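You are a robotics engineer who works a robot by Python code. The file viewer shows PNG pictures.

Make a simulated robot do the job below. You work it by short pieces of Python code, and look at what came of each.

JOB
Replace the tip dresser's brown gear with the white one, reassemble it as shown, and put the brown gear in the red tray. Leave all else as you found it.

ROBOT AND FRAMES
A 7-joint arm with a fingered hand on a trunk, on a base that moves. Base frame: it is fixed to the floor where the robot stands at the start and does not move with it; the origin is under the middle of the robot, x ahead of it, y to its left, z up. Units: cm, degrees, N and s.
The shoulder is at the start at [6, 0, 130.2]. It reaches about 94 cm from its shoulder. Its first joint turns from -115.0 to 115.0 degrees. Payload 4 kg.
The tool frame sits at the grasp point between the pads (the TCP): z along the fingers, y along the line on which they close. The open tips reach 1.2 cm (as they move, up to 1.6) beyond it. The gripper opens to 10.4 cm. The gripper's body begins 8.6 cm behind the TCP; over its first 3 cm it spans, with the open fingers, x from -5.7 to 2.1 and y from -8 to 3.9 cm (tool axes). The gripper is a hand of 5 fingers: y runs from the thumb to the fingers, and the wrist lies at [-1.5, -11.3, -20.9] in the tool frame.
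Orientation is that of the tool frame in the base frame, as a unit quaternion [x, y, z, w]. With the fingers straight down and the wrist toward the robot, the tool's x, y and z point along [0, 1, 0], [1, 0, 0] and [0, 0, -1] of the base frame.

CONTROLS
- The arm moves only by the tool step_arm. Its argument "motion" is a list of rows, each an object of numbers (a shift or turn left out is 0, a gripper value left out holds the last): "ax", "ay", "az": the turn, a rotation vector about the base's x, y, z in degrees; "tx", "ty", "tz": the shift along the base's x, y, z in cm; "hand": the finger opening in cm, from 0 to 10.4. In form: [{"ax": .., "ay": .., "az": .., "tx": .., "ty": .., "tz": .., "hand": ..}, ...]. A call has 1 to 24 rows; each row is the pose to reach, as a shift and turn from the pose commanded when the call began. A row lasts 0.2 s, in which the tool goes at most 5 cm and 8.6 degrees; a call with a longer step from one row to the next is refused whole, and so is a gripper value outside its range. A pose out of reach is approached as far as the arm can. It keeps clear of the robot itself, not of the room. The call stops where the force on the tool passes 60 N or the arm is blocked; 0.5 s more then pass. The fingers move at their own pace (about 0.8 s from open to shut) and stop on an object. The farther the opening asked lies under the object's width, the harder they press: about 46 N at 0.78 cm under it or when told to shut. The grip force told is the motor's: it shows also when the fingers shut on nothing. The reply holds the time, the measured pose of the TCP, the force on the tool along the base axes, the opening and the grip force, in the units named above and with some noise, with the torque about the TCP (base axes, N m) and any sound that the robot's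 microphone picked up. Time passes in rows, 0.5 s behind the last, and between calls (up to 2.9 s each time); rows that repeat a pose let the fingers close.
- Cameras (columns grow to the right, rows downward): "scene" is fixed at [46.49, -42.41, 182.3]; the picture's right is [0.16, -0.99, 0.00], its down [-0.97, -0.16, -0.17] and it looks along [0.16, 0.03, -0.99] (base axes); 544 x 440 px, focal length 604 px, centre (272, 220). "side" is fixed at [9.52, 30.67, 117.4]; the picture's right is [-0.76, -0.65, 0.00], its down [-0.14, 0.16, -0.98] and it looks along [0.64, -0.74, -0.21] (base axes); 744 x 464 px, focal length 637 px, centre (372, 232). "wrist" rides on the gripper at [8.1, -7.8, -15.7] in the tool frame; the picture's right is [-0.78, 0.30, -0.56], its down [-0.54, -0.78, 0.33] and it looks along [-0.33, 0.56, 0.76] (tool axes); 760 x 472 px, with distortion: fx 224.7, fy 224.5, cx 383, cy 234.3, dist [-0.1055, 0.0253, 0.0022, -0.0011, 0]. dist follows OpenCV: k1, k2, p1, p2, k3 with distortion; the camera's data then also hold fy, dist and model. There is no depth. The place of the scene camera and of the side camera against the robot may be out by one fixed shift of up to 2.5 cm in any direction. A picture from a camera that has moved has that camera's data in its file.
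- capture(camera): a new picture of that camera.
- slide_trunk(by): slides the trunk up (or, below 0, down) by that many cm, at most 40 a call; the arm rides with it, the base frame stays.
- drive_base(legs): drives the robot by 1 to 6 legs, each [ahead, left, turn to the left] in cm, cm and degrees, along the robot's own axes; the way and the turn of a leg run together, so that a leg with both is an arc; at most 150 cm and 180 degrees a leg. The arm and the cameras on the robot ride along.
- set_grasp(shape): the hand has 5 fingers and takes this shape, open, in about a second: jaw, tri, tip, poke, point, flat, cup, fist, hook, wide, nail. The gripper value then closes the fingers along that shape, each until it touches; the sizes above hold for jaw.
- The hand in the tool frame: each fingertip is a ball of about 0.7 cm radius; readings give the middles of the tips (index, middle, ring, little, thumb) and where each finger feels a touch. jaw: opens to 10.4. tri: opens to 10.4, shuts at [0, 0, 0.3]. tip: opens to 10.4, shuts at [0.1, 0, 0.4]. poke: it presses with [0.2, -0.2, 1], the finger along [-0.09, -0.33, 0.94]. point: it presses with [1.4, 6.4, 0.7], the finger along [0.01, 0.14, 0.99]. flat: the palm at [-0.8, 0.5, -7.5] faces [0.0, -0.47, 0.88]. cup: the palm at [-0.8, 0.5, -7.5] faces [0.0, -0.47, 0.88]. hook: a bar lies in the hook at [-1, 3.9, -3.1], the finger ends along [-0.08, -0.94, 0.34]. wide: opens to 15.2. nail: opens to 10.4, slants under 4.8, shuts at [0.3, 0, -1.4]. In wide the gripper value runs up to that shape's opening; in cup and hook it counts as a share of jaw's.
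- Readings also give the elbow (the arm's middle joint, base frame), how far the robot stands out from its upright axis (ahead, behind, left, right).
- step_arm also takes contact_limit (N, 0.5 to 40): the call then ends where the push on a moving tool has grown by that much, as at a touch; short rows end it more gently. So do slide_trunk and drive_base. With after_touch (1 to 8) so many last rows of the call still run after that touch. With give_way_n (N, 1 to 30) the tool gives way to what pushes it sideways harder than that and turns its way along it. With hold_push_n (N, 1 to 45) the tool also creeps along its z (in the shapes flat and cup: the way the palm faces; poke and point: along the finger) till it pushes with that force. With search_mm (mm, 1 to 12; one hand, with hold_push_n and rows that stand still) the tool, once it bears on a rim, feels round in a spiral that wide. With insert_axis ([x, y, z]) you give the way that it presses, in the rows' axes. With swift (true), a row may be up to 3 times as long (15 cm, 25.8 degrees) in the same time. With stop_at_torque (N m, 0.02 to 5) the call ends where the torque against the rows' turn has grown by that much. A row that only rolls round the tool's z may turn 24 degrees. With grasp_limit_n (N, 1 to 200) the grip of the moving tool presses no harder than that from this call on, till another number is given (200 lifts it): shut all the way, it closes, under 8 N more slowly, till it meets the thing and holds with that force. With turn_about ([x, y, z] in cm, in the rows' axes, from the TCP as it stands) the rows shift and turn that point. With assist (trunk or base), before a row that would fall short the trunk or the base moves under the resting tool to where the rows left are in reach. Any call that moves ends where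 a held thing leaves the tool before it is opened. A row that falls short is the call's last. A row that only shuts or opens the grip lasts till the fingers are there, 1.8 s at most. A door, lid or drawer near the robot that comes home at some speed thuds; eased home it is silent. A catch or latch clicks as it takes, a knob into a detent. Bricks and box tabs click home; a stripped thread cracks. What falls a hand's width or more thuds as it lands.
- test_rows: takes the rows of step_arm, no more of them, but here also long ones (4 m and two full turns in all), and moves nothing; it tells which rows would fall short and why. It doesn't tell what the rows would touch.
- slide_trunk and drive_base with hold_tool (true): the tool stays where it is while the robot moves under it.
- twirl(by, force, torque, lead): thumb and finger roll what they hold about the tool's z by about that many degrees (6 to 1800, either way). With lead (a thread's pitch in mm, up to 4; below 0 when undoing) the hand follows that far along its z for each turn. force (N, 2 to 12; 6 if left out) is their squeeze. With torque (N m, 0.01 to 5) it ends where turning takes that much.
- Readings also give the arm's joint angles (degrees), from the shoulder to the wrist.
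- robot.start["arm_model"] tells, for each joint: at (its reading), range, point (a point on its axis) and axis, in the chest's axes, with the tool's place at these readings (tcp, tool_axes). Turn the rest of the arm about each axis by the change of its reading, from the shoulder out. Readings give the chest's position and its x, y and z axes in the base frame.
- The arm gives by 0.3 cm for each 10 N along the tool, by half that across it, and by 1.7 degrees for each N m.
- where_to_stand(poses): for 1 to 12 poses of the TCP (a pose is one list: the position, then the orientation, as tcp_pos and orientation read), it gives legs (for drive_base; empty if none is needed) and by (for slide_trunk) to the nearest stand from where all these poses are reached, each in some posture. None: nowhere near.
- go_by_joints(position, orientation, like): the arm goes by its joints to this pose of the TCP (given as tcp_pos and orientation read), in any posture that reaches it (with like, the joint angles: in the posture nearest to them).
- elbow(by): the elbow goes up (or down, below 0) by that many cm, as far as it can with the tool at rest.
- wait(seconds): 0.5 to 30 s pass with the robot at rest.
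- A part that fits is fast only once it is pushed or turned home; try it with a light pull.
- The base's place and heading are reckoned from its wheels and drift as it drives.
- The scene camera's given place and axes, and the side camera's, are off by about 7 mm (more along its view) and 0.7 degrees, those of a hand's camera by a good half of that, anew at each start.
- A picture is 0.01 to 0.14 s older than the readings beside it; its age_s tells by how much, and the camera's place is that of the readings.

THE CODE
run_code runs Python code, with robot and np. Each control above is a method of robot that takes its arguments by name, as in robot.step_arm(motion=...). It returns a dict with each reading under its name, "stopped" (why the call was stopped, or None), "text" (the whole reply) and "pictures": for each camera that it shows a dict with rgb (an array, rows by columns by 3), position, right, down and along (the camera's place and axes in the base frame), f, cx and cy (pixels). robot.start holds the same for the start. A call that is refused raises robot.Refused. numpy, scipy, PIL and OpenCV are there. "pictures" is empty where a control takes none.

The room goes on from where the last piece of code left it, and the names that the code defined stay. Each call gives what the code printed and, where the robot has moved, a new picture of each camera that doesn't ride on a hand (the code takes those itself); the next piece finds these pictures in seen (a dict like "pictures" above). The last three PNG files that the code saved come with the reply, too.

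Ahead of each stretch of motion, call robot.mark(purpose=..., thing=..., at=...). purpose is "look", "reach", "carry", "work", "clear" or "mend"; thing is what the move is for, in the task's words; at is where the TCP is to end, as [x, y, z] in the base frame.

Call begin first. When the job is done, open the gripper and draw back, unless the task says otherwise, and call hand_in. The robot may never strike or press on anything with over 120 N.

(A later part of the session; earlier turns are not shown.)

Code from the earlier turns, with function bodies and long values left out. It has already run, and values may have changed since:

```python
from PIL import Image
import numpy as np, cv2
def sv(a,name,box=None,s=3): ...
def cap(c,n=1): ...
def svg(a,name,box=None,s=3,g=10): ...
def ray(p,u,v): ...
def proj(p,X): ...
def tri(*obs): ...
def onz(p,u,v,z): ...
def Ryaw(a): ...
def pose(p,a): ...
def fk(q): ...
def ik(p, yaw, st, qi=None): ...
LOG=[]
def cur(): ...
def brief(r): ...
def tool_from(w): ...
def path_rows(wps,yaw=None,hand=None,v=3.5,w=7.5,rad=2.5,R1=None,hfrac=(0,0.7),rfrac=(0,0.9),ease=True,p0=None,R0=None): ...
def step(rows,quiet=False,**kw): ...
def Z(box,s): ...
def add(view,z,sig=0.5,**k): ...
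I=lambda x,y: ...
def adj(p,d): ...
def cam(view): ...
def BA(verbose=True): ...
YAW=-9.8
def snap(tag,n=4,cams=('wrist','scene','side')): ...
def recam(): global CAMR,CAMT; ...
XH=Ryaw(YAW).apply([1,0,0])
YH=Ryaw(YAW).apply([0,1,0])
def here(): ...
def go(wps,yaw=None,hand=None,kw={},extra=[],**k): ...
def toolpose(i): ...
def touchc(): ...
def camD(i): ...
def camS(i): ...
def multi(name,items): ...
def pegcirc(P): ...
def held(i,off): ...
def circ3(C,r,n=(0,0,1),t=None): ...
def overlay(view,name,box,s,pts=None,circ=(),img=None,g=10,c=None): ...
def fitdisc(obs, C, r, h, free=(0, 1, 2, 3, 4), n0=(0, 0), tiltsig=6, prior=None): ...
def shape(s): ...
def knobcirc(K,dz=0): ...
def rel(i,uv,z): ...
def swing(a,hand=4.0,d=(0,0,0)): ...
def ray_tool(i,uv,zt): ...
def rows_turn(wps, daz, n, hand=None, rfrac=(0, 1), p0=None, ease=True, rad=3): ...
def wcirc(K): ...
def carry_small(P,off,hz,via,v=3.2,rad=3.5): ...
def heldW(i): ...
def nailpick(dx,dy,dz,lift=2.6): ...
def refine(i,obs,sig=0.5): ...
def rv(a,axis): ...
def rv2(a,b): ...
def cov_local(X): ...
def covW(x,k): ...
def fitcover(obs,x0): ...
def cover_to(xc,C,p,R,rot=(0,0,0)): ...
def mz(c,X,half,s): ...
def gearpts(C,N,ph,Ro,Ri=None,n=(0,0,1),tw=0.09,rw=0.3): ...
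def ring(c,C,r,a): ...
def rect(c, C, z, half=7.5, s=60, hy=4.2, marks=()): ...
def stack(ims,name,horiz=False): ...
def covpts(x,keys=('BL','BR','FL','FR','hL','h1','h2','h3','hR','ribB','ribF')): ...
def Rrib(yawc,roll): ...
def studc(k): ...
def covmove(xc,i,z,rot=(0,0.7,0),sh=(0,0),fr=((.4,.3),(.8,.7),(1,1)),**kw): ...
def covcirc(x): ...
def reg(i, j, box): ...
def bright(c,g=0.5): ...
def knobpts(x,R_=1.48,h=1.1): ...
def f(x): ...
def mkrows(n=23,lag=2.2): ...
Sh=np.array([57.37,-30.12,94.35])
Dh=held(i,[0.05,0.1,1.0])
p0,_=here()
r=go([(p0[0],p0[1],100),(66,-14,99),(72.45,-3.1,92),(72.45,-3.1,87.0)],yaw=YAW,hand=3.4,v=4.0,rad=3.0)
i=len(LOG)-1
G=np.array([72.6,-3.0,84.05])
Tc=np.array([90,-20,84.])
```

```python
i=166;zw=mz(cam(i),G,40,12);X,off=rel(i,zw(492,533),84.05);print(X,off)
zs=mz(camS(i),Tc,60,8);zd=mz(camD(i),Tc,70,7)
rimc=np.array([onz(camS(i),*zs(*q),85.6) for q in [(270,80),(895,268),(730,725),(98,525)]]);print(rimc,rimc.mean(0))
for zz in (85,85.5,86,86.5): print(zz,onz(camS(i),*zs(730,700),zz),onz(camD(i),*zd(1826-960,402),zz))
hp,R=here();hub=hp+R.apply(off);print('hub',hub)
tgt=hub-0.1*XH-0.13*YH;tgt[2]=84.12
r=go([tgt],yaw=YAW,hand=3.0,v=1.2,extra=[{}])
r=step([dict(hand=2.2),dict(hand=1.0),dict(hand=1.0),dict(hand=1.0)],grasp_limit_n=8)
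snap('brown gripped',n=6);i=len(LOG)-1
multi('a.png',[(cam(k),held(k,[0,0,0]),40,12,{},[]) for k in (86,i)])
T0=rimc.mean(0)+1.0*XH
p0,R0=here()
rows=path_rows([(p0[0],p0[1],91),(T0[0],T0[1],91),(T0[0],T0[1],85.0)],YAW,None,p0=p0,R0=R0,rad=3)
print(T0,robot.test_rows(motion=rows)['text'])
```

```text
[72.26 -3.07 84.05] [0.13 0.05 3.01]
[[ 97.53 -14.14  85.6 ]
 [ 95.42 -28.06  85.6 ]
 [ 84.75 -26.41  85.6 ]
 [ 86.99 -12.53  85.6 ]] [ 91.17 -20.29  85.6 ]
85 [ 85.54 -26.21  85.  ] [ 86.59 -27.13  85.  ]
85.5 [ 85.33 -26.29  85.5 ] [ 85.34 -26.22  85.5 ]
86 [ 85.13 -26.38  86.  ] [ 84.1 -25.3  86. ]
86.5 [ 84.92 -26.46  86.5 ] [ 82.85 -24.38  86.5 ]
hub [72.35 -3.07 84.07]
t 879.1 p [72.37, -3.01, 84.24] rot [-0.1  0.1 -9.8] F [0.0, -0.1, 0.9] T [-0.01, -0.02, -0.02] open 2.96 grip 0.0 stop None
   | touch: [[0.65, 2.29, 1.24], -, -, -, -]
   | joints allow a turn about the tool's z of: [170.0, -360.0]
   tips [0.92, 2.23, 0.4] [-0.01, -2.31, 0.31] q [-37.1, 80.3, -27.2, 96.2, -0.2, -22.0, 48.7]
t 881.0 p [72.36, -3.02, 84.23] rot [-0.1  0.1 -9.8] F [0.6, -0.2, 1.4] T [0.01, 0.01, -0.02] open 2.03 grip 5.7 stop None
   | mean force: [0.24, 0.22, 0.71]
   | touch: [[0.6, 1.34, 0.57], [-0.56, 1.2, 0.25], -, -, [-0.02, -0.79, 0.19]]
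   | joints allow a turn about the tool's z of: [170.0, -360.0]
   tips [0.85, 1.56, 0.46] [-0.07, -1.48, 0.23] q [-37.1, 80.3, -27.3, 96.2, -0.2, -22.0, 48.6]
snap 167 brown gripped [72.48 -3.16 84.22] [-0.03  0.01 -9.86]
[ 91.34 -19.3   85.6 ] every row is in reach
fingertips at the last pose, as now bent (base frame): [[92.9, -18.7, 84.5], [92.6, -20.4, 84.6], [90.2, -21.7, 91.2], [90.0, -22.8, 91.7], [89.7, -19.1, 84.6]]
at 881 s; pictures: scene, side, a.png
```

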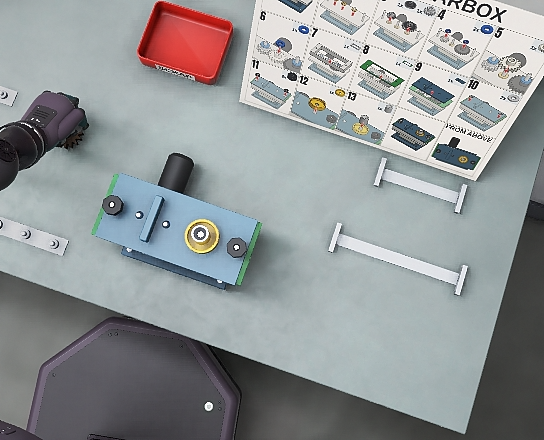

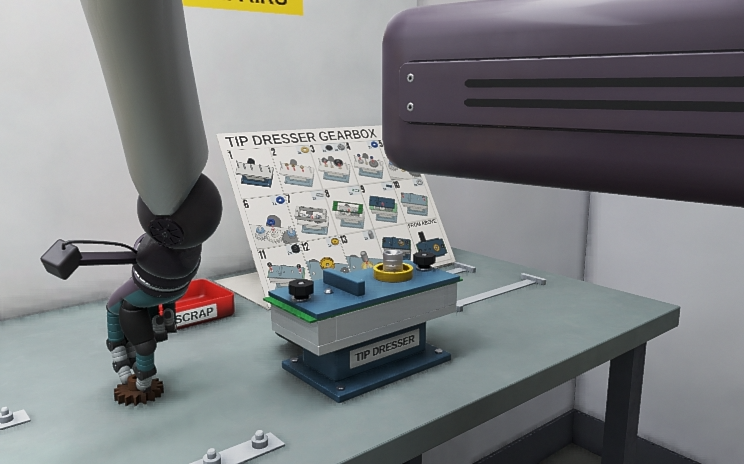

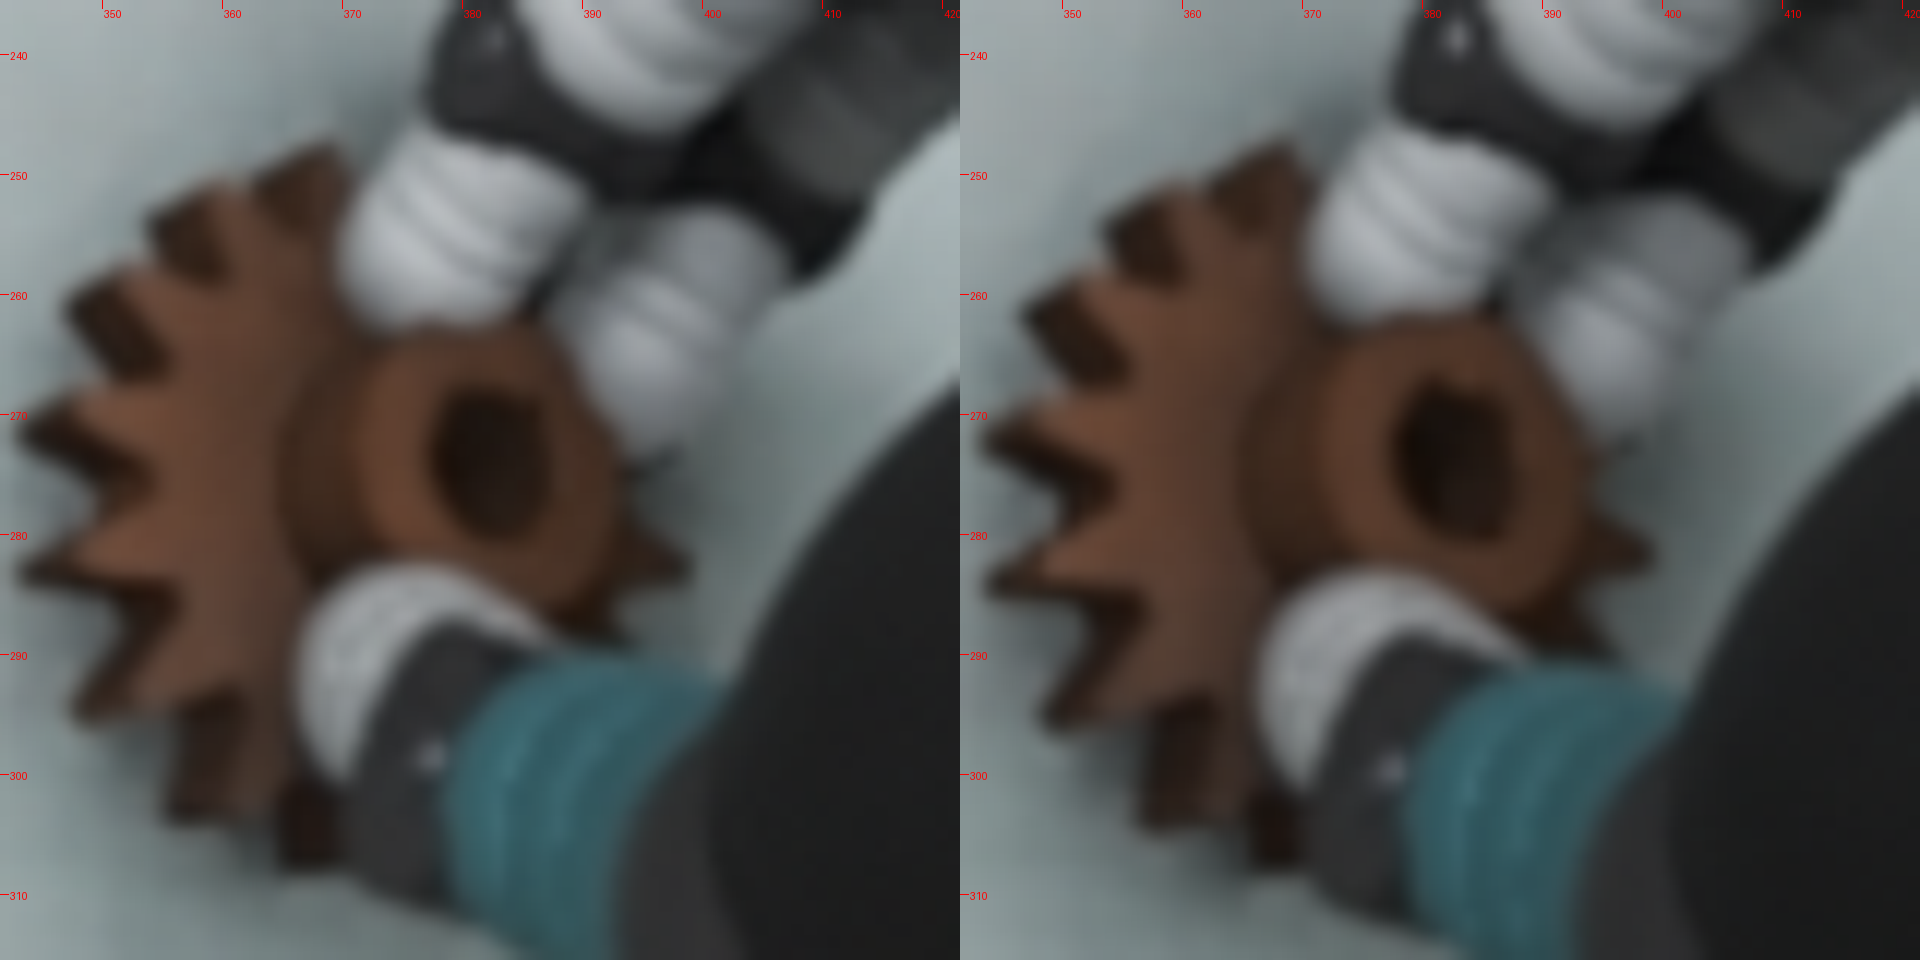

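```python
robot.mark(purpose='carry',thing='brown gear into the red tray',at=[91.2,-19.7,84.5])
p0,_=here()
r=go([(p0[0],p0[1],91),(91.2,-19.7,91.5),(91.2,-19.7,85.2)],yaw=YAW,v=3.2,rad=3.5)
r=step([dict(tz=-0.15*k) for k in range(1,9)],contact_limit=2.0)
snap('brown in tray',n=4);i=len(LOG)-1
multi('a.png',[(cam(i),held(i,[0,0,1]),90,5,{},[]),(camD(i),Tc,70,7,{},[])])
```

```text
t 885.3 p [90.91, -19.78, 84.82] rot [-0.1 -0.2 -9.8] F [-0.2, -0.1, 0.2] T [0.0, 0.02, -0.01] open 1.75 grip 5.6 stop None
   | touch: [[0.49, 1.12, 0.37], [-0.53, 1.19, 0.32], -, -, [-0.13, -0.77, 0.33]]
   | joints allow a turn about the tool's z of: [70.0, -60.0]
   tips [0.75, 1.52, 0.35] [0.02, -1.48, 0.29] q [7.7, 86.1, 0.4, 54.2, -32.9, 2.8, 34.3]
t 886.9 p [91.08, -19.69, 84.64] rot [-0.1 -0.2 -9.8] F [0.0, 0.0, 1.4] T [0.04, 0.0, -0.04] open 1.7 grip 6.7 stop stopped in row 6: the force on the tool changed by as much as was asked; the commanded pose now lies on the row's line, as far along as the tool got
   | touch: [[0.69, 1.12, 0.4], [-0.39, 1.14, 0.33], -, -, [-0.11, -0.82, 0.24]]
   | joints allow a turn about the tool's z of: [70.0, -60.0]
   | stopped in row 6: the force on the tool changed by as much as was asked; the commanded pose now lies on the row's line, as far along as the tool got
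   tips [0.94, 1.56, 0.43] [0.06, -1.46, 0.19] q [7.8, 86.6, 0.6, 53.6, -32.9, 3.0, 34.2]
snap 168 brown in tray [ 91.2  -19.65  84.69] [ 0.06 -0.21 -9.78]
at 887 s; pictures: scene, side, a.png
```

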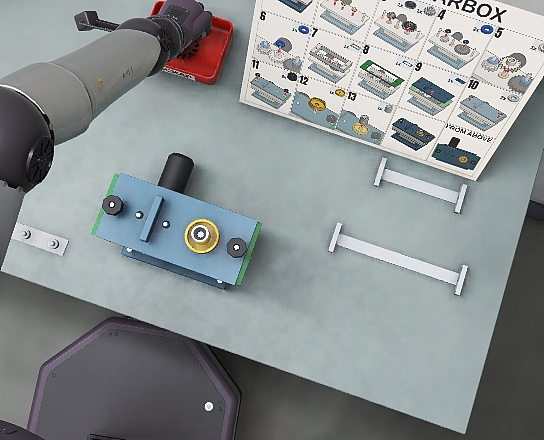

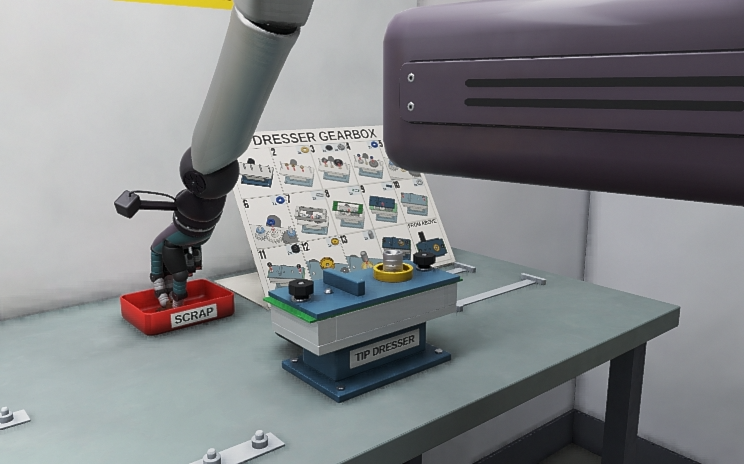

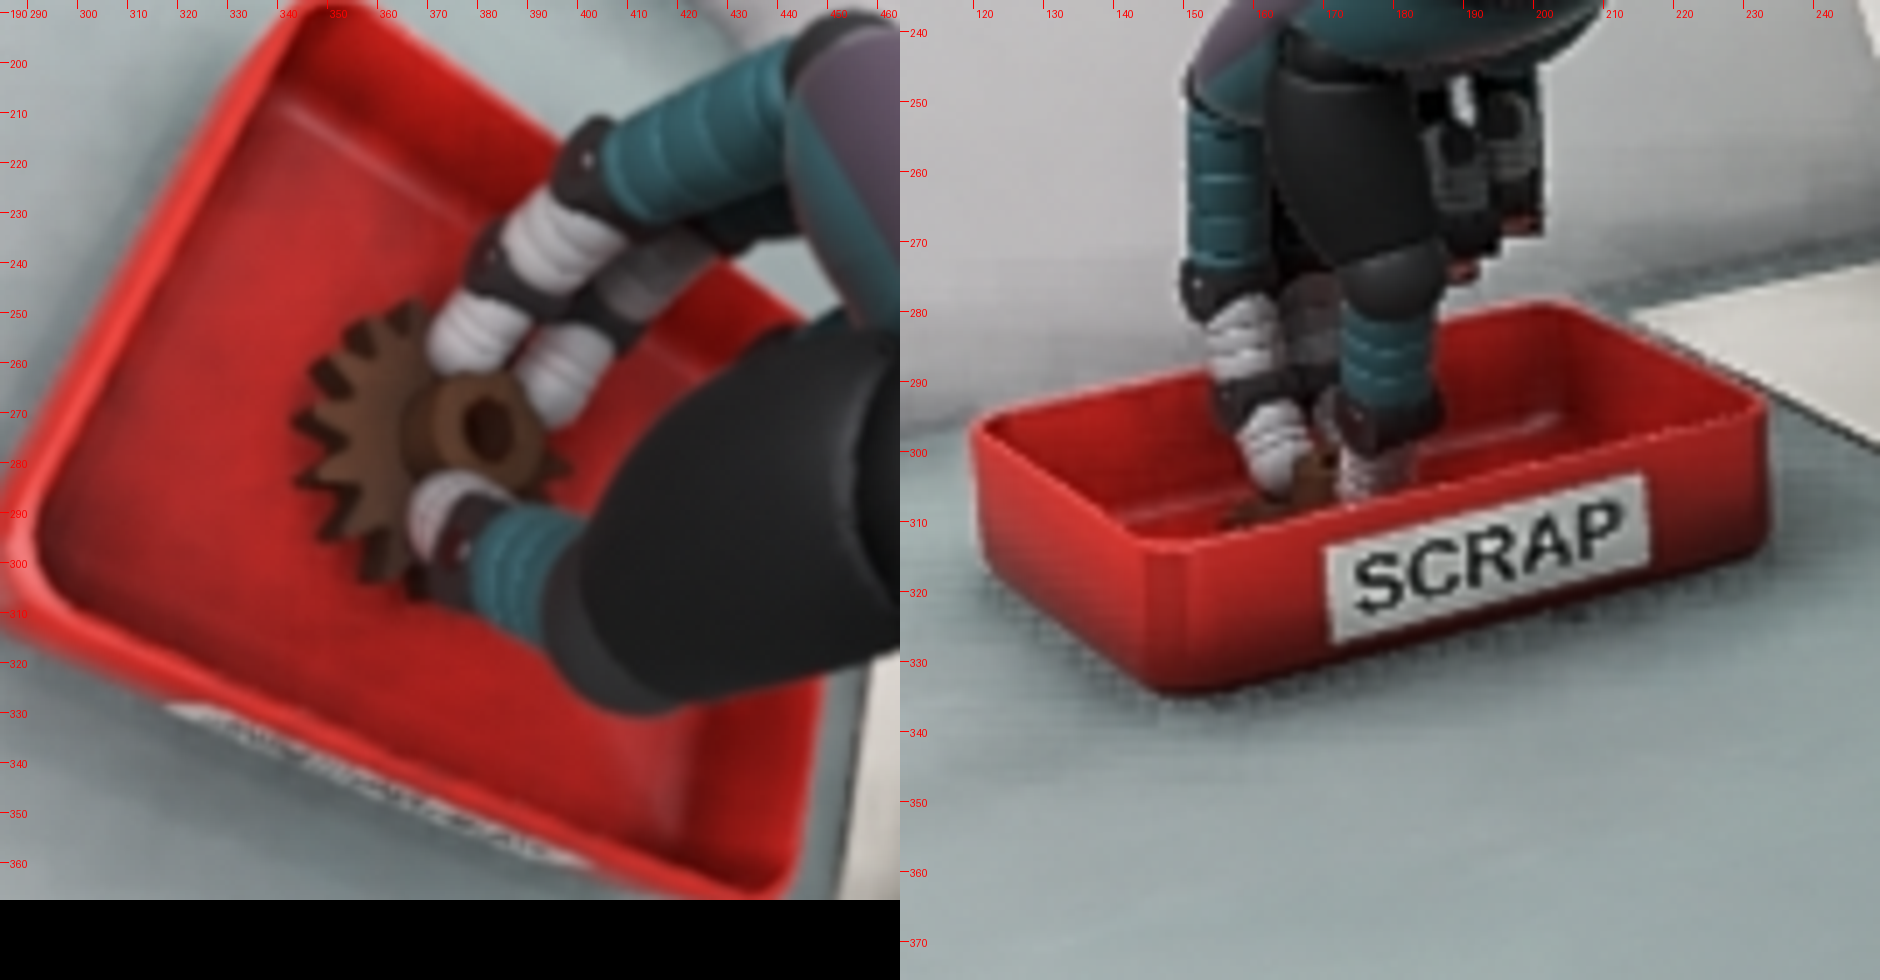

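```python
robot.mark(purpose='clear',thing='brown gear',at=[64,0,106])
r=step([dict(hand=2.3),dict(hand=3.0,tz=0.1),dict(hand=3.1,tz=0.5),dict(hand=3.1,tz=2.0)])
p0,_=here()
r=go([(p0[0]-0.3,p0[1],96),(64,0,106)],yaw=YAW,hand=10.4,v=4.0,rad=4,hfrac=(0.15,0.8))
snap('final',n=8);i=len(LOG)-1
Dc=np.array([58.1,-26.1,92.])
multi('a.png',[(camD(0),Dc,125,4,{},[]),(camD(i),Dc,125,4,{},[])])
Mc=np.array([72,-25,86.])
multi('b.png',[(camS(0),Mc,165,3,{},[]),(camS(i),Mc,165,3,{},[])])
Image.fromarray(LOG[i]['wrist']['rgb']).resize((1520,944),Image.LANCZOS).save('w.png')
```

```text
t 888.6 p [91.13, -19.86, 86.44] rot [ 0.  -0.3 -9.8] F [0.3, -0.1, 0.0] T [0.0, -0.01, 0.0] open 3.3 grip 0.1 stop None
   | joints allow a turn about the tool's z of: [70.0, -60.0]
   tips [0.93, 2.29, 0.4] [-0.04, -2.26, 0.28] q [8.0, 83.7, 0.8, 56.2, -32.8, 3.2, 33.8]
t 892.9 p [63.98, 0.14, 106.11] rot [-0.1 -0.1 -9.8] F [0.7, 0.1, -0.6] T [-0.01, -0.03, 0.02] open 9.87 grip 0.0 stop None
   | joints allow a turn about the tool's z of: [190.0, -360.0]
   tips [0.84, 5.8, 0.27] [-0.02, -5.87, 0.12] q [-55.2, 40.5, -37.7, 124.6, -1.3, -8.3, 42.1]
snap 169 final [ 64.     0.1  106.08] [-0.22 -0.03 -9.8 ]
at 893 s; pictures: scene, side, a.png, b.png, w.png
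```

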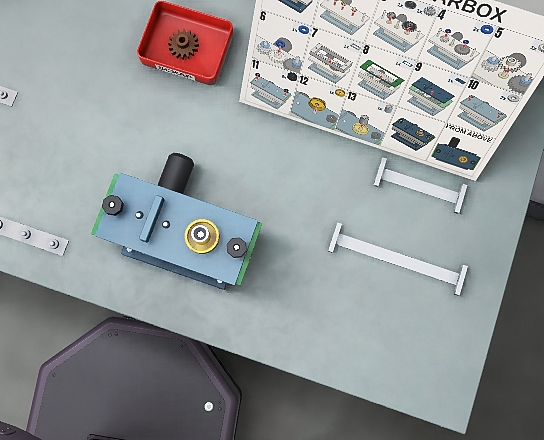

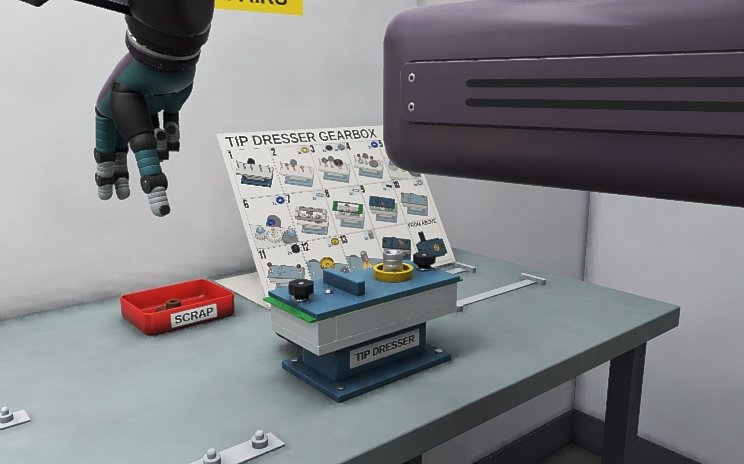

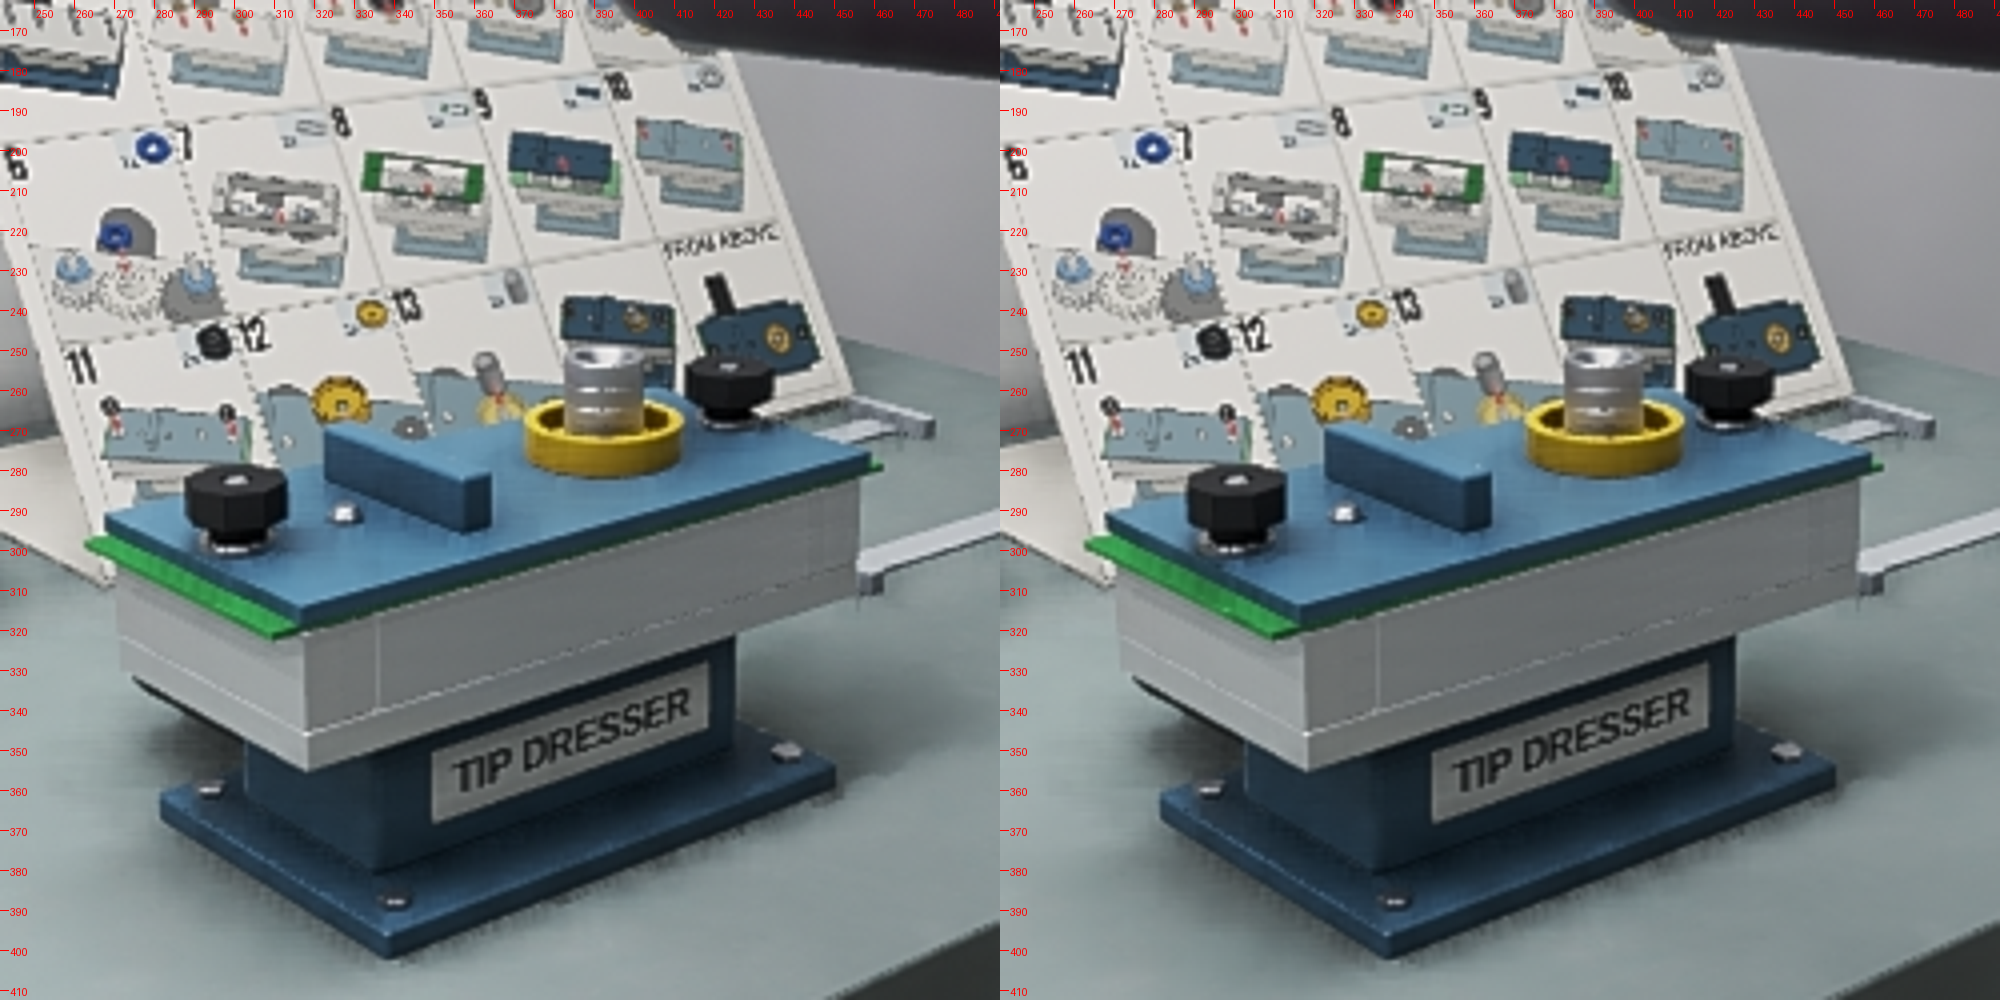

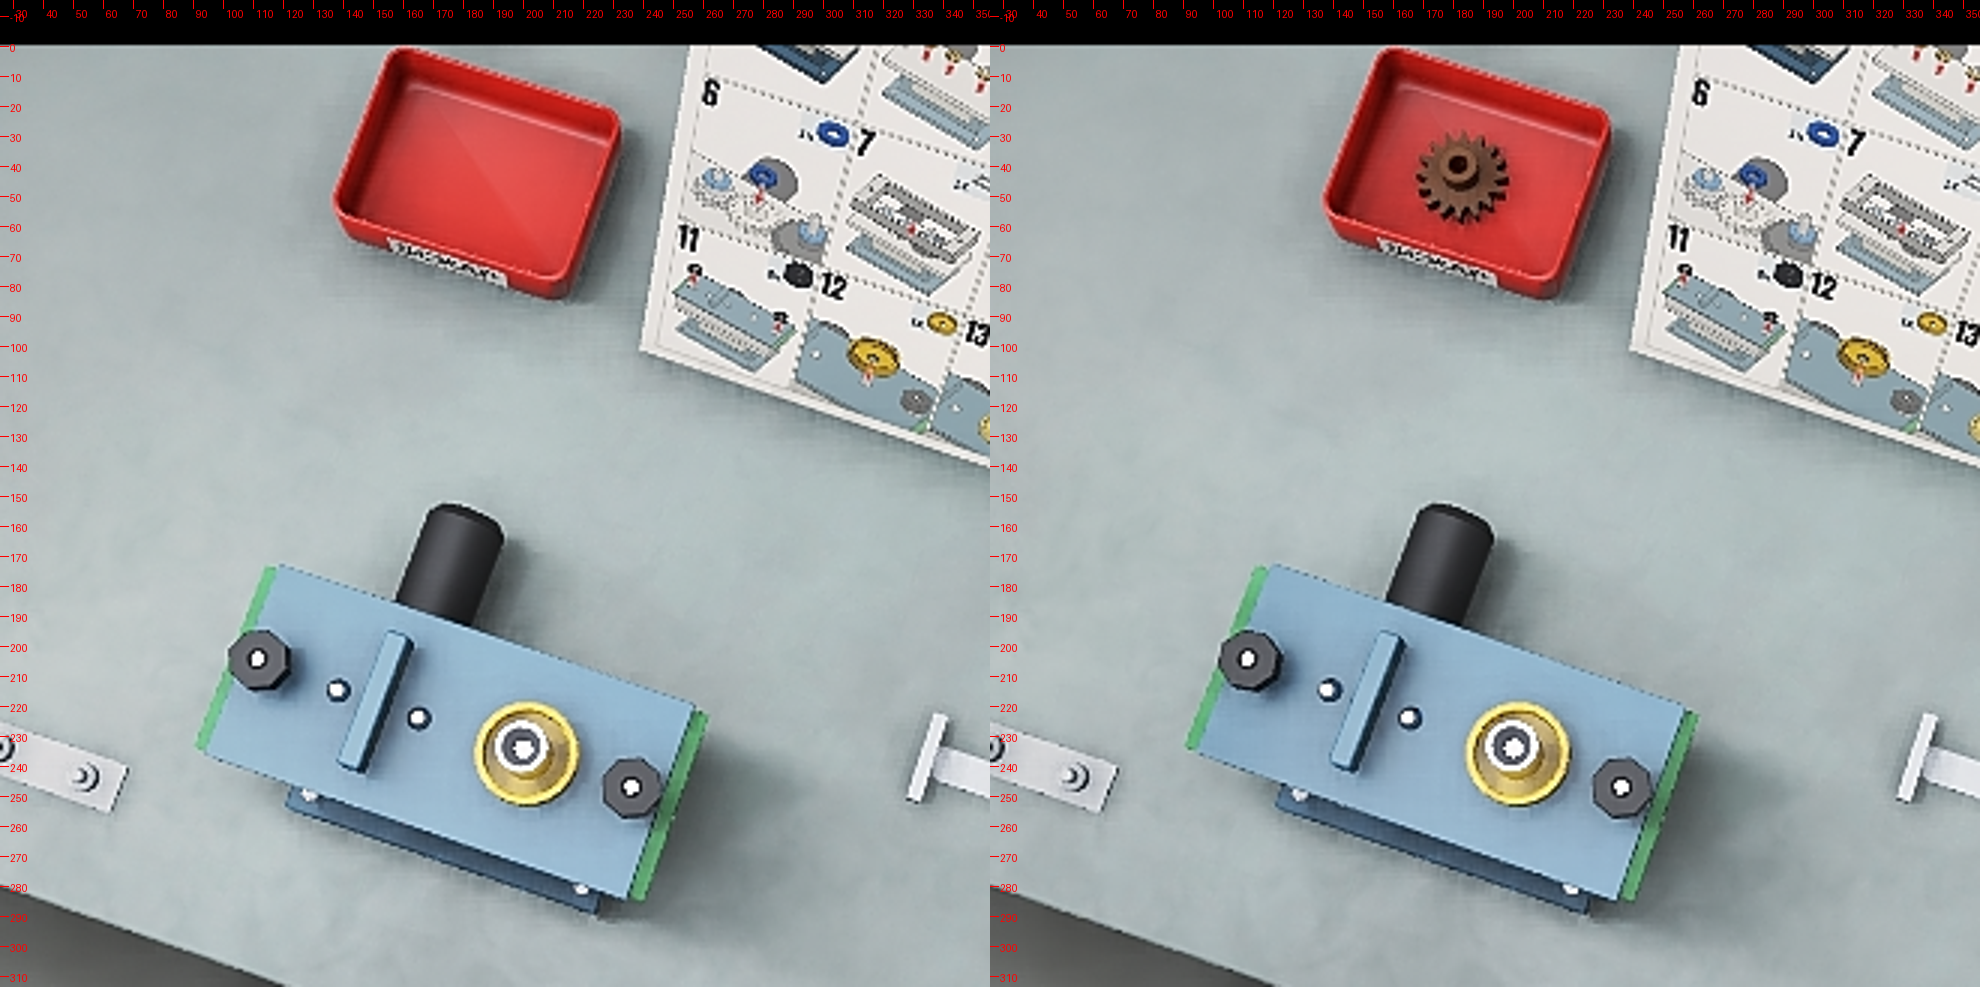

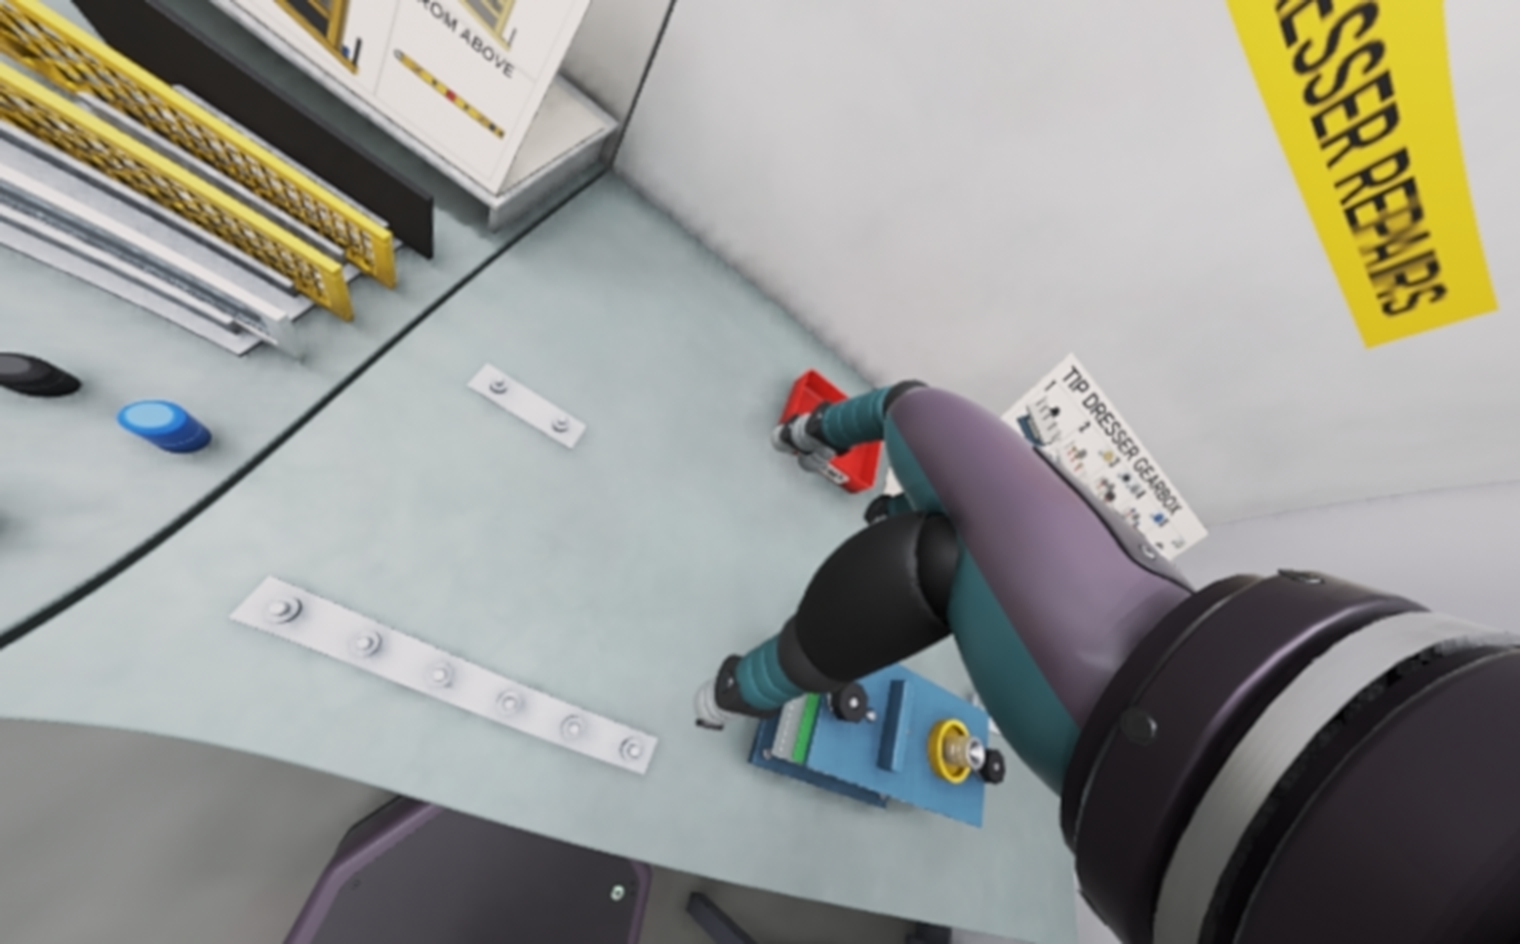

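Request:
hand_in()

```text
Handed in.
```

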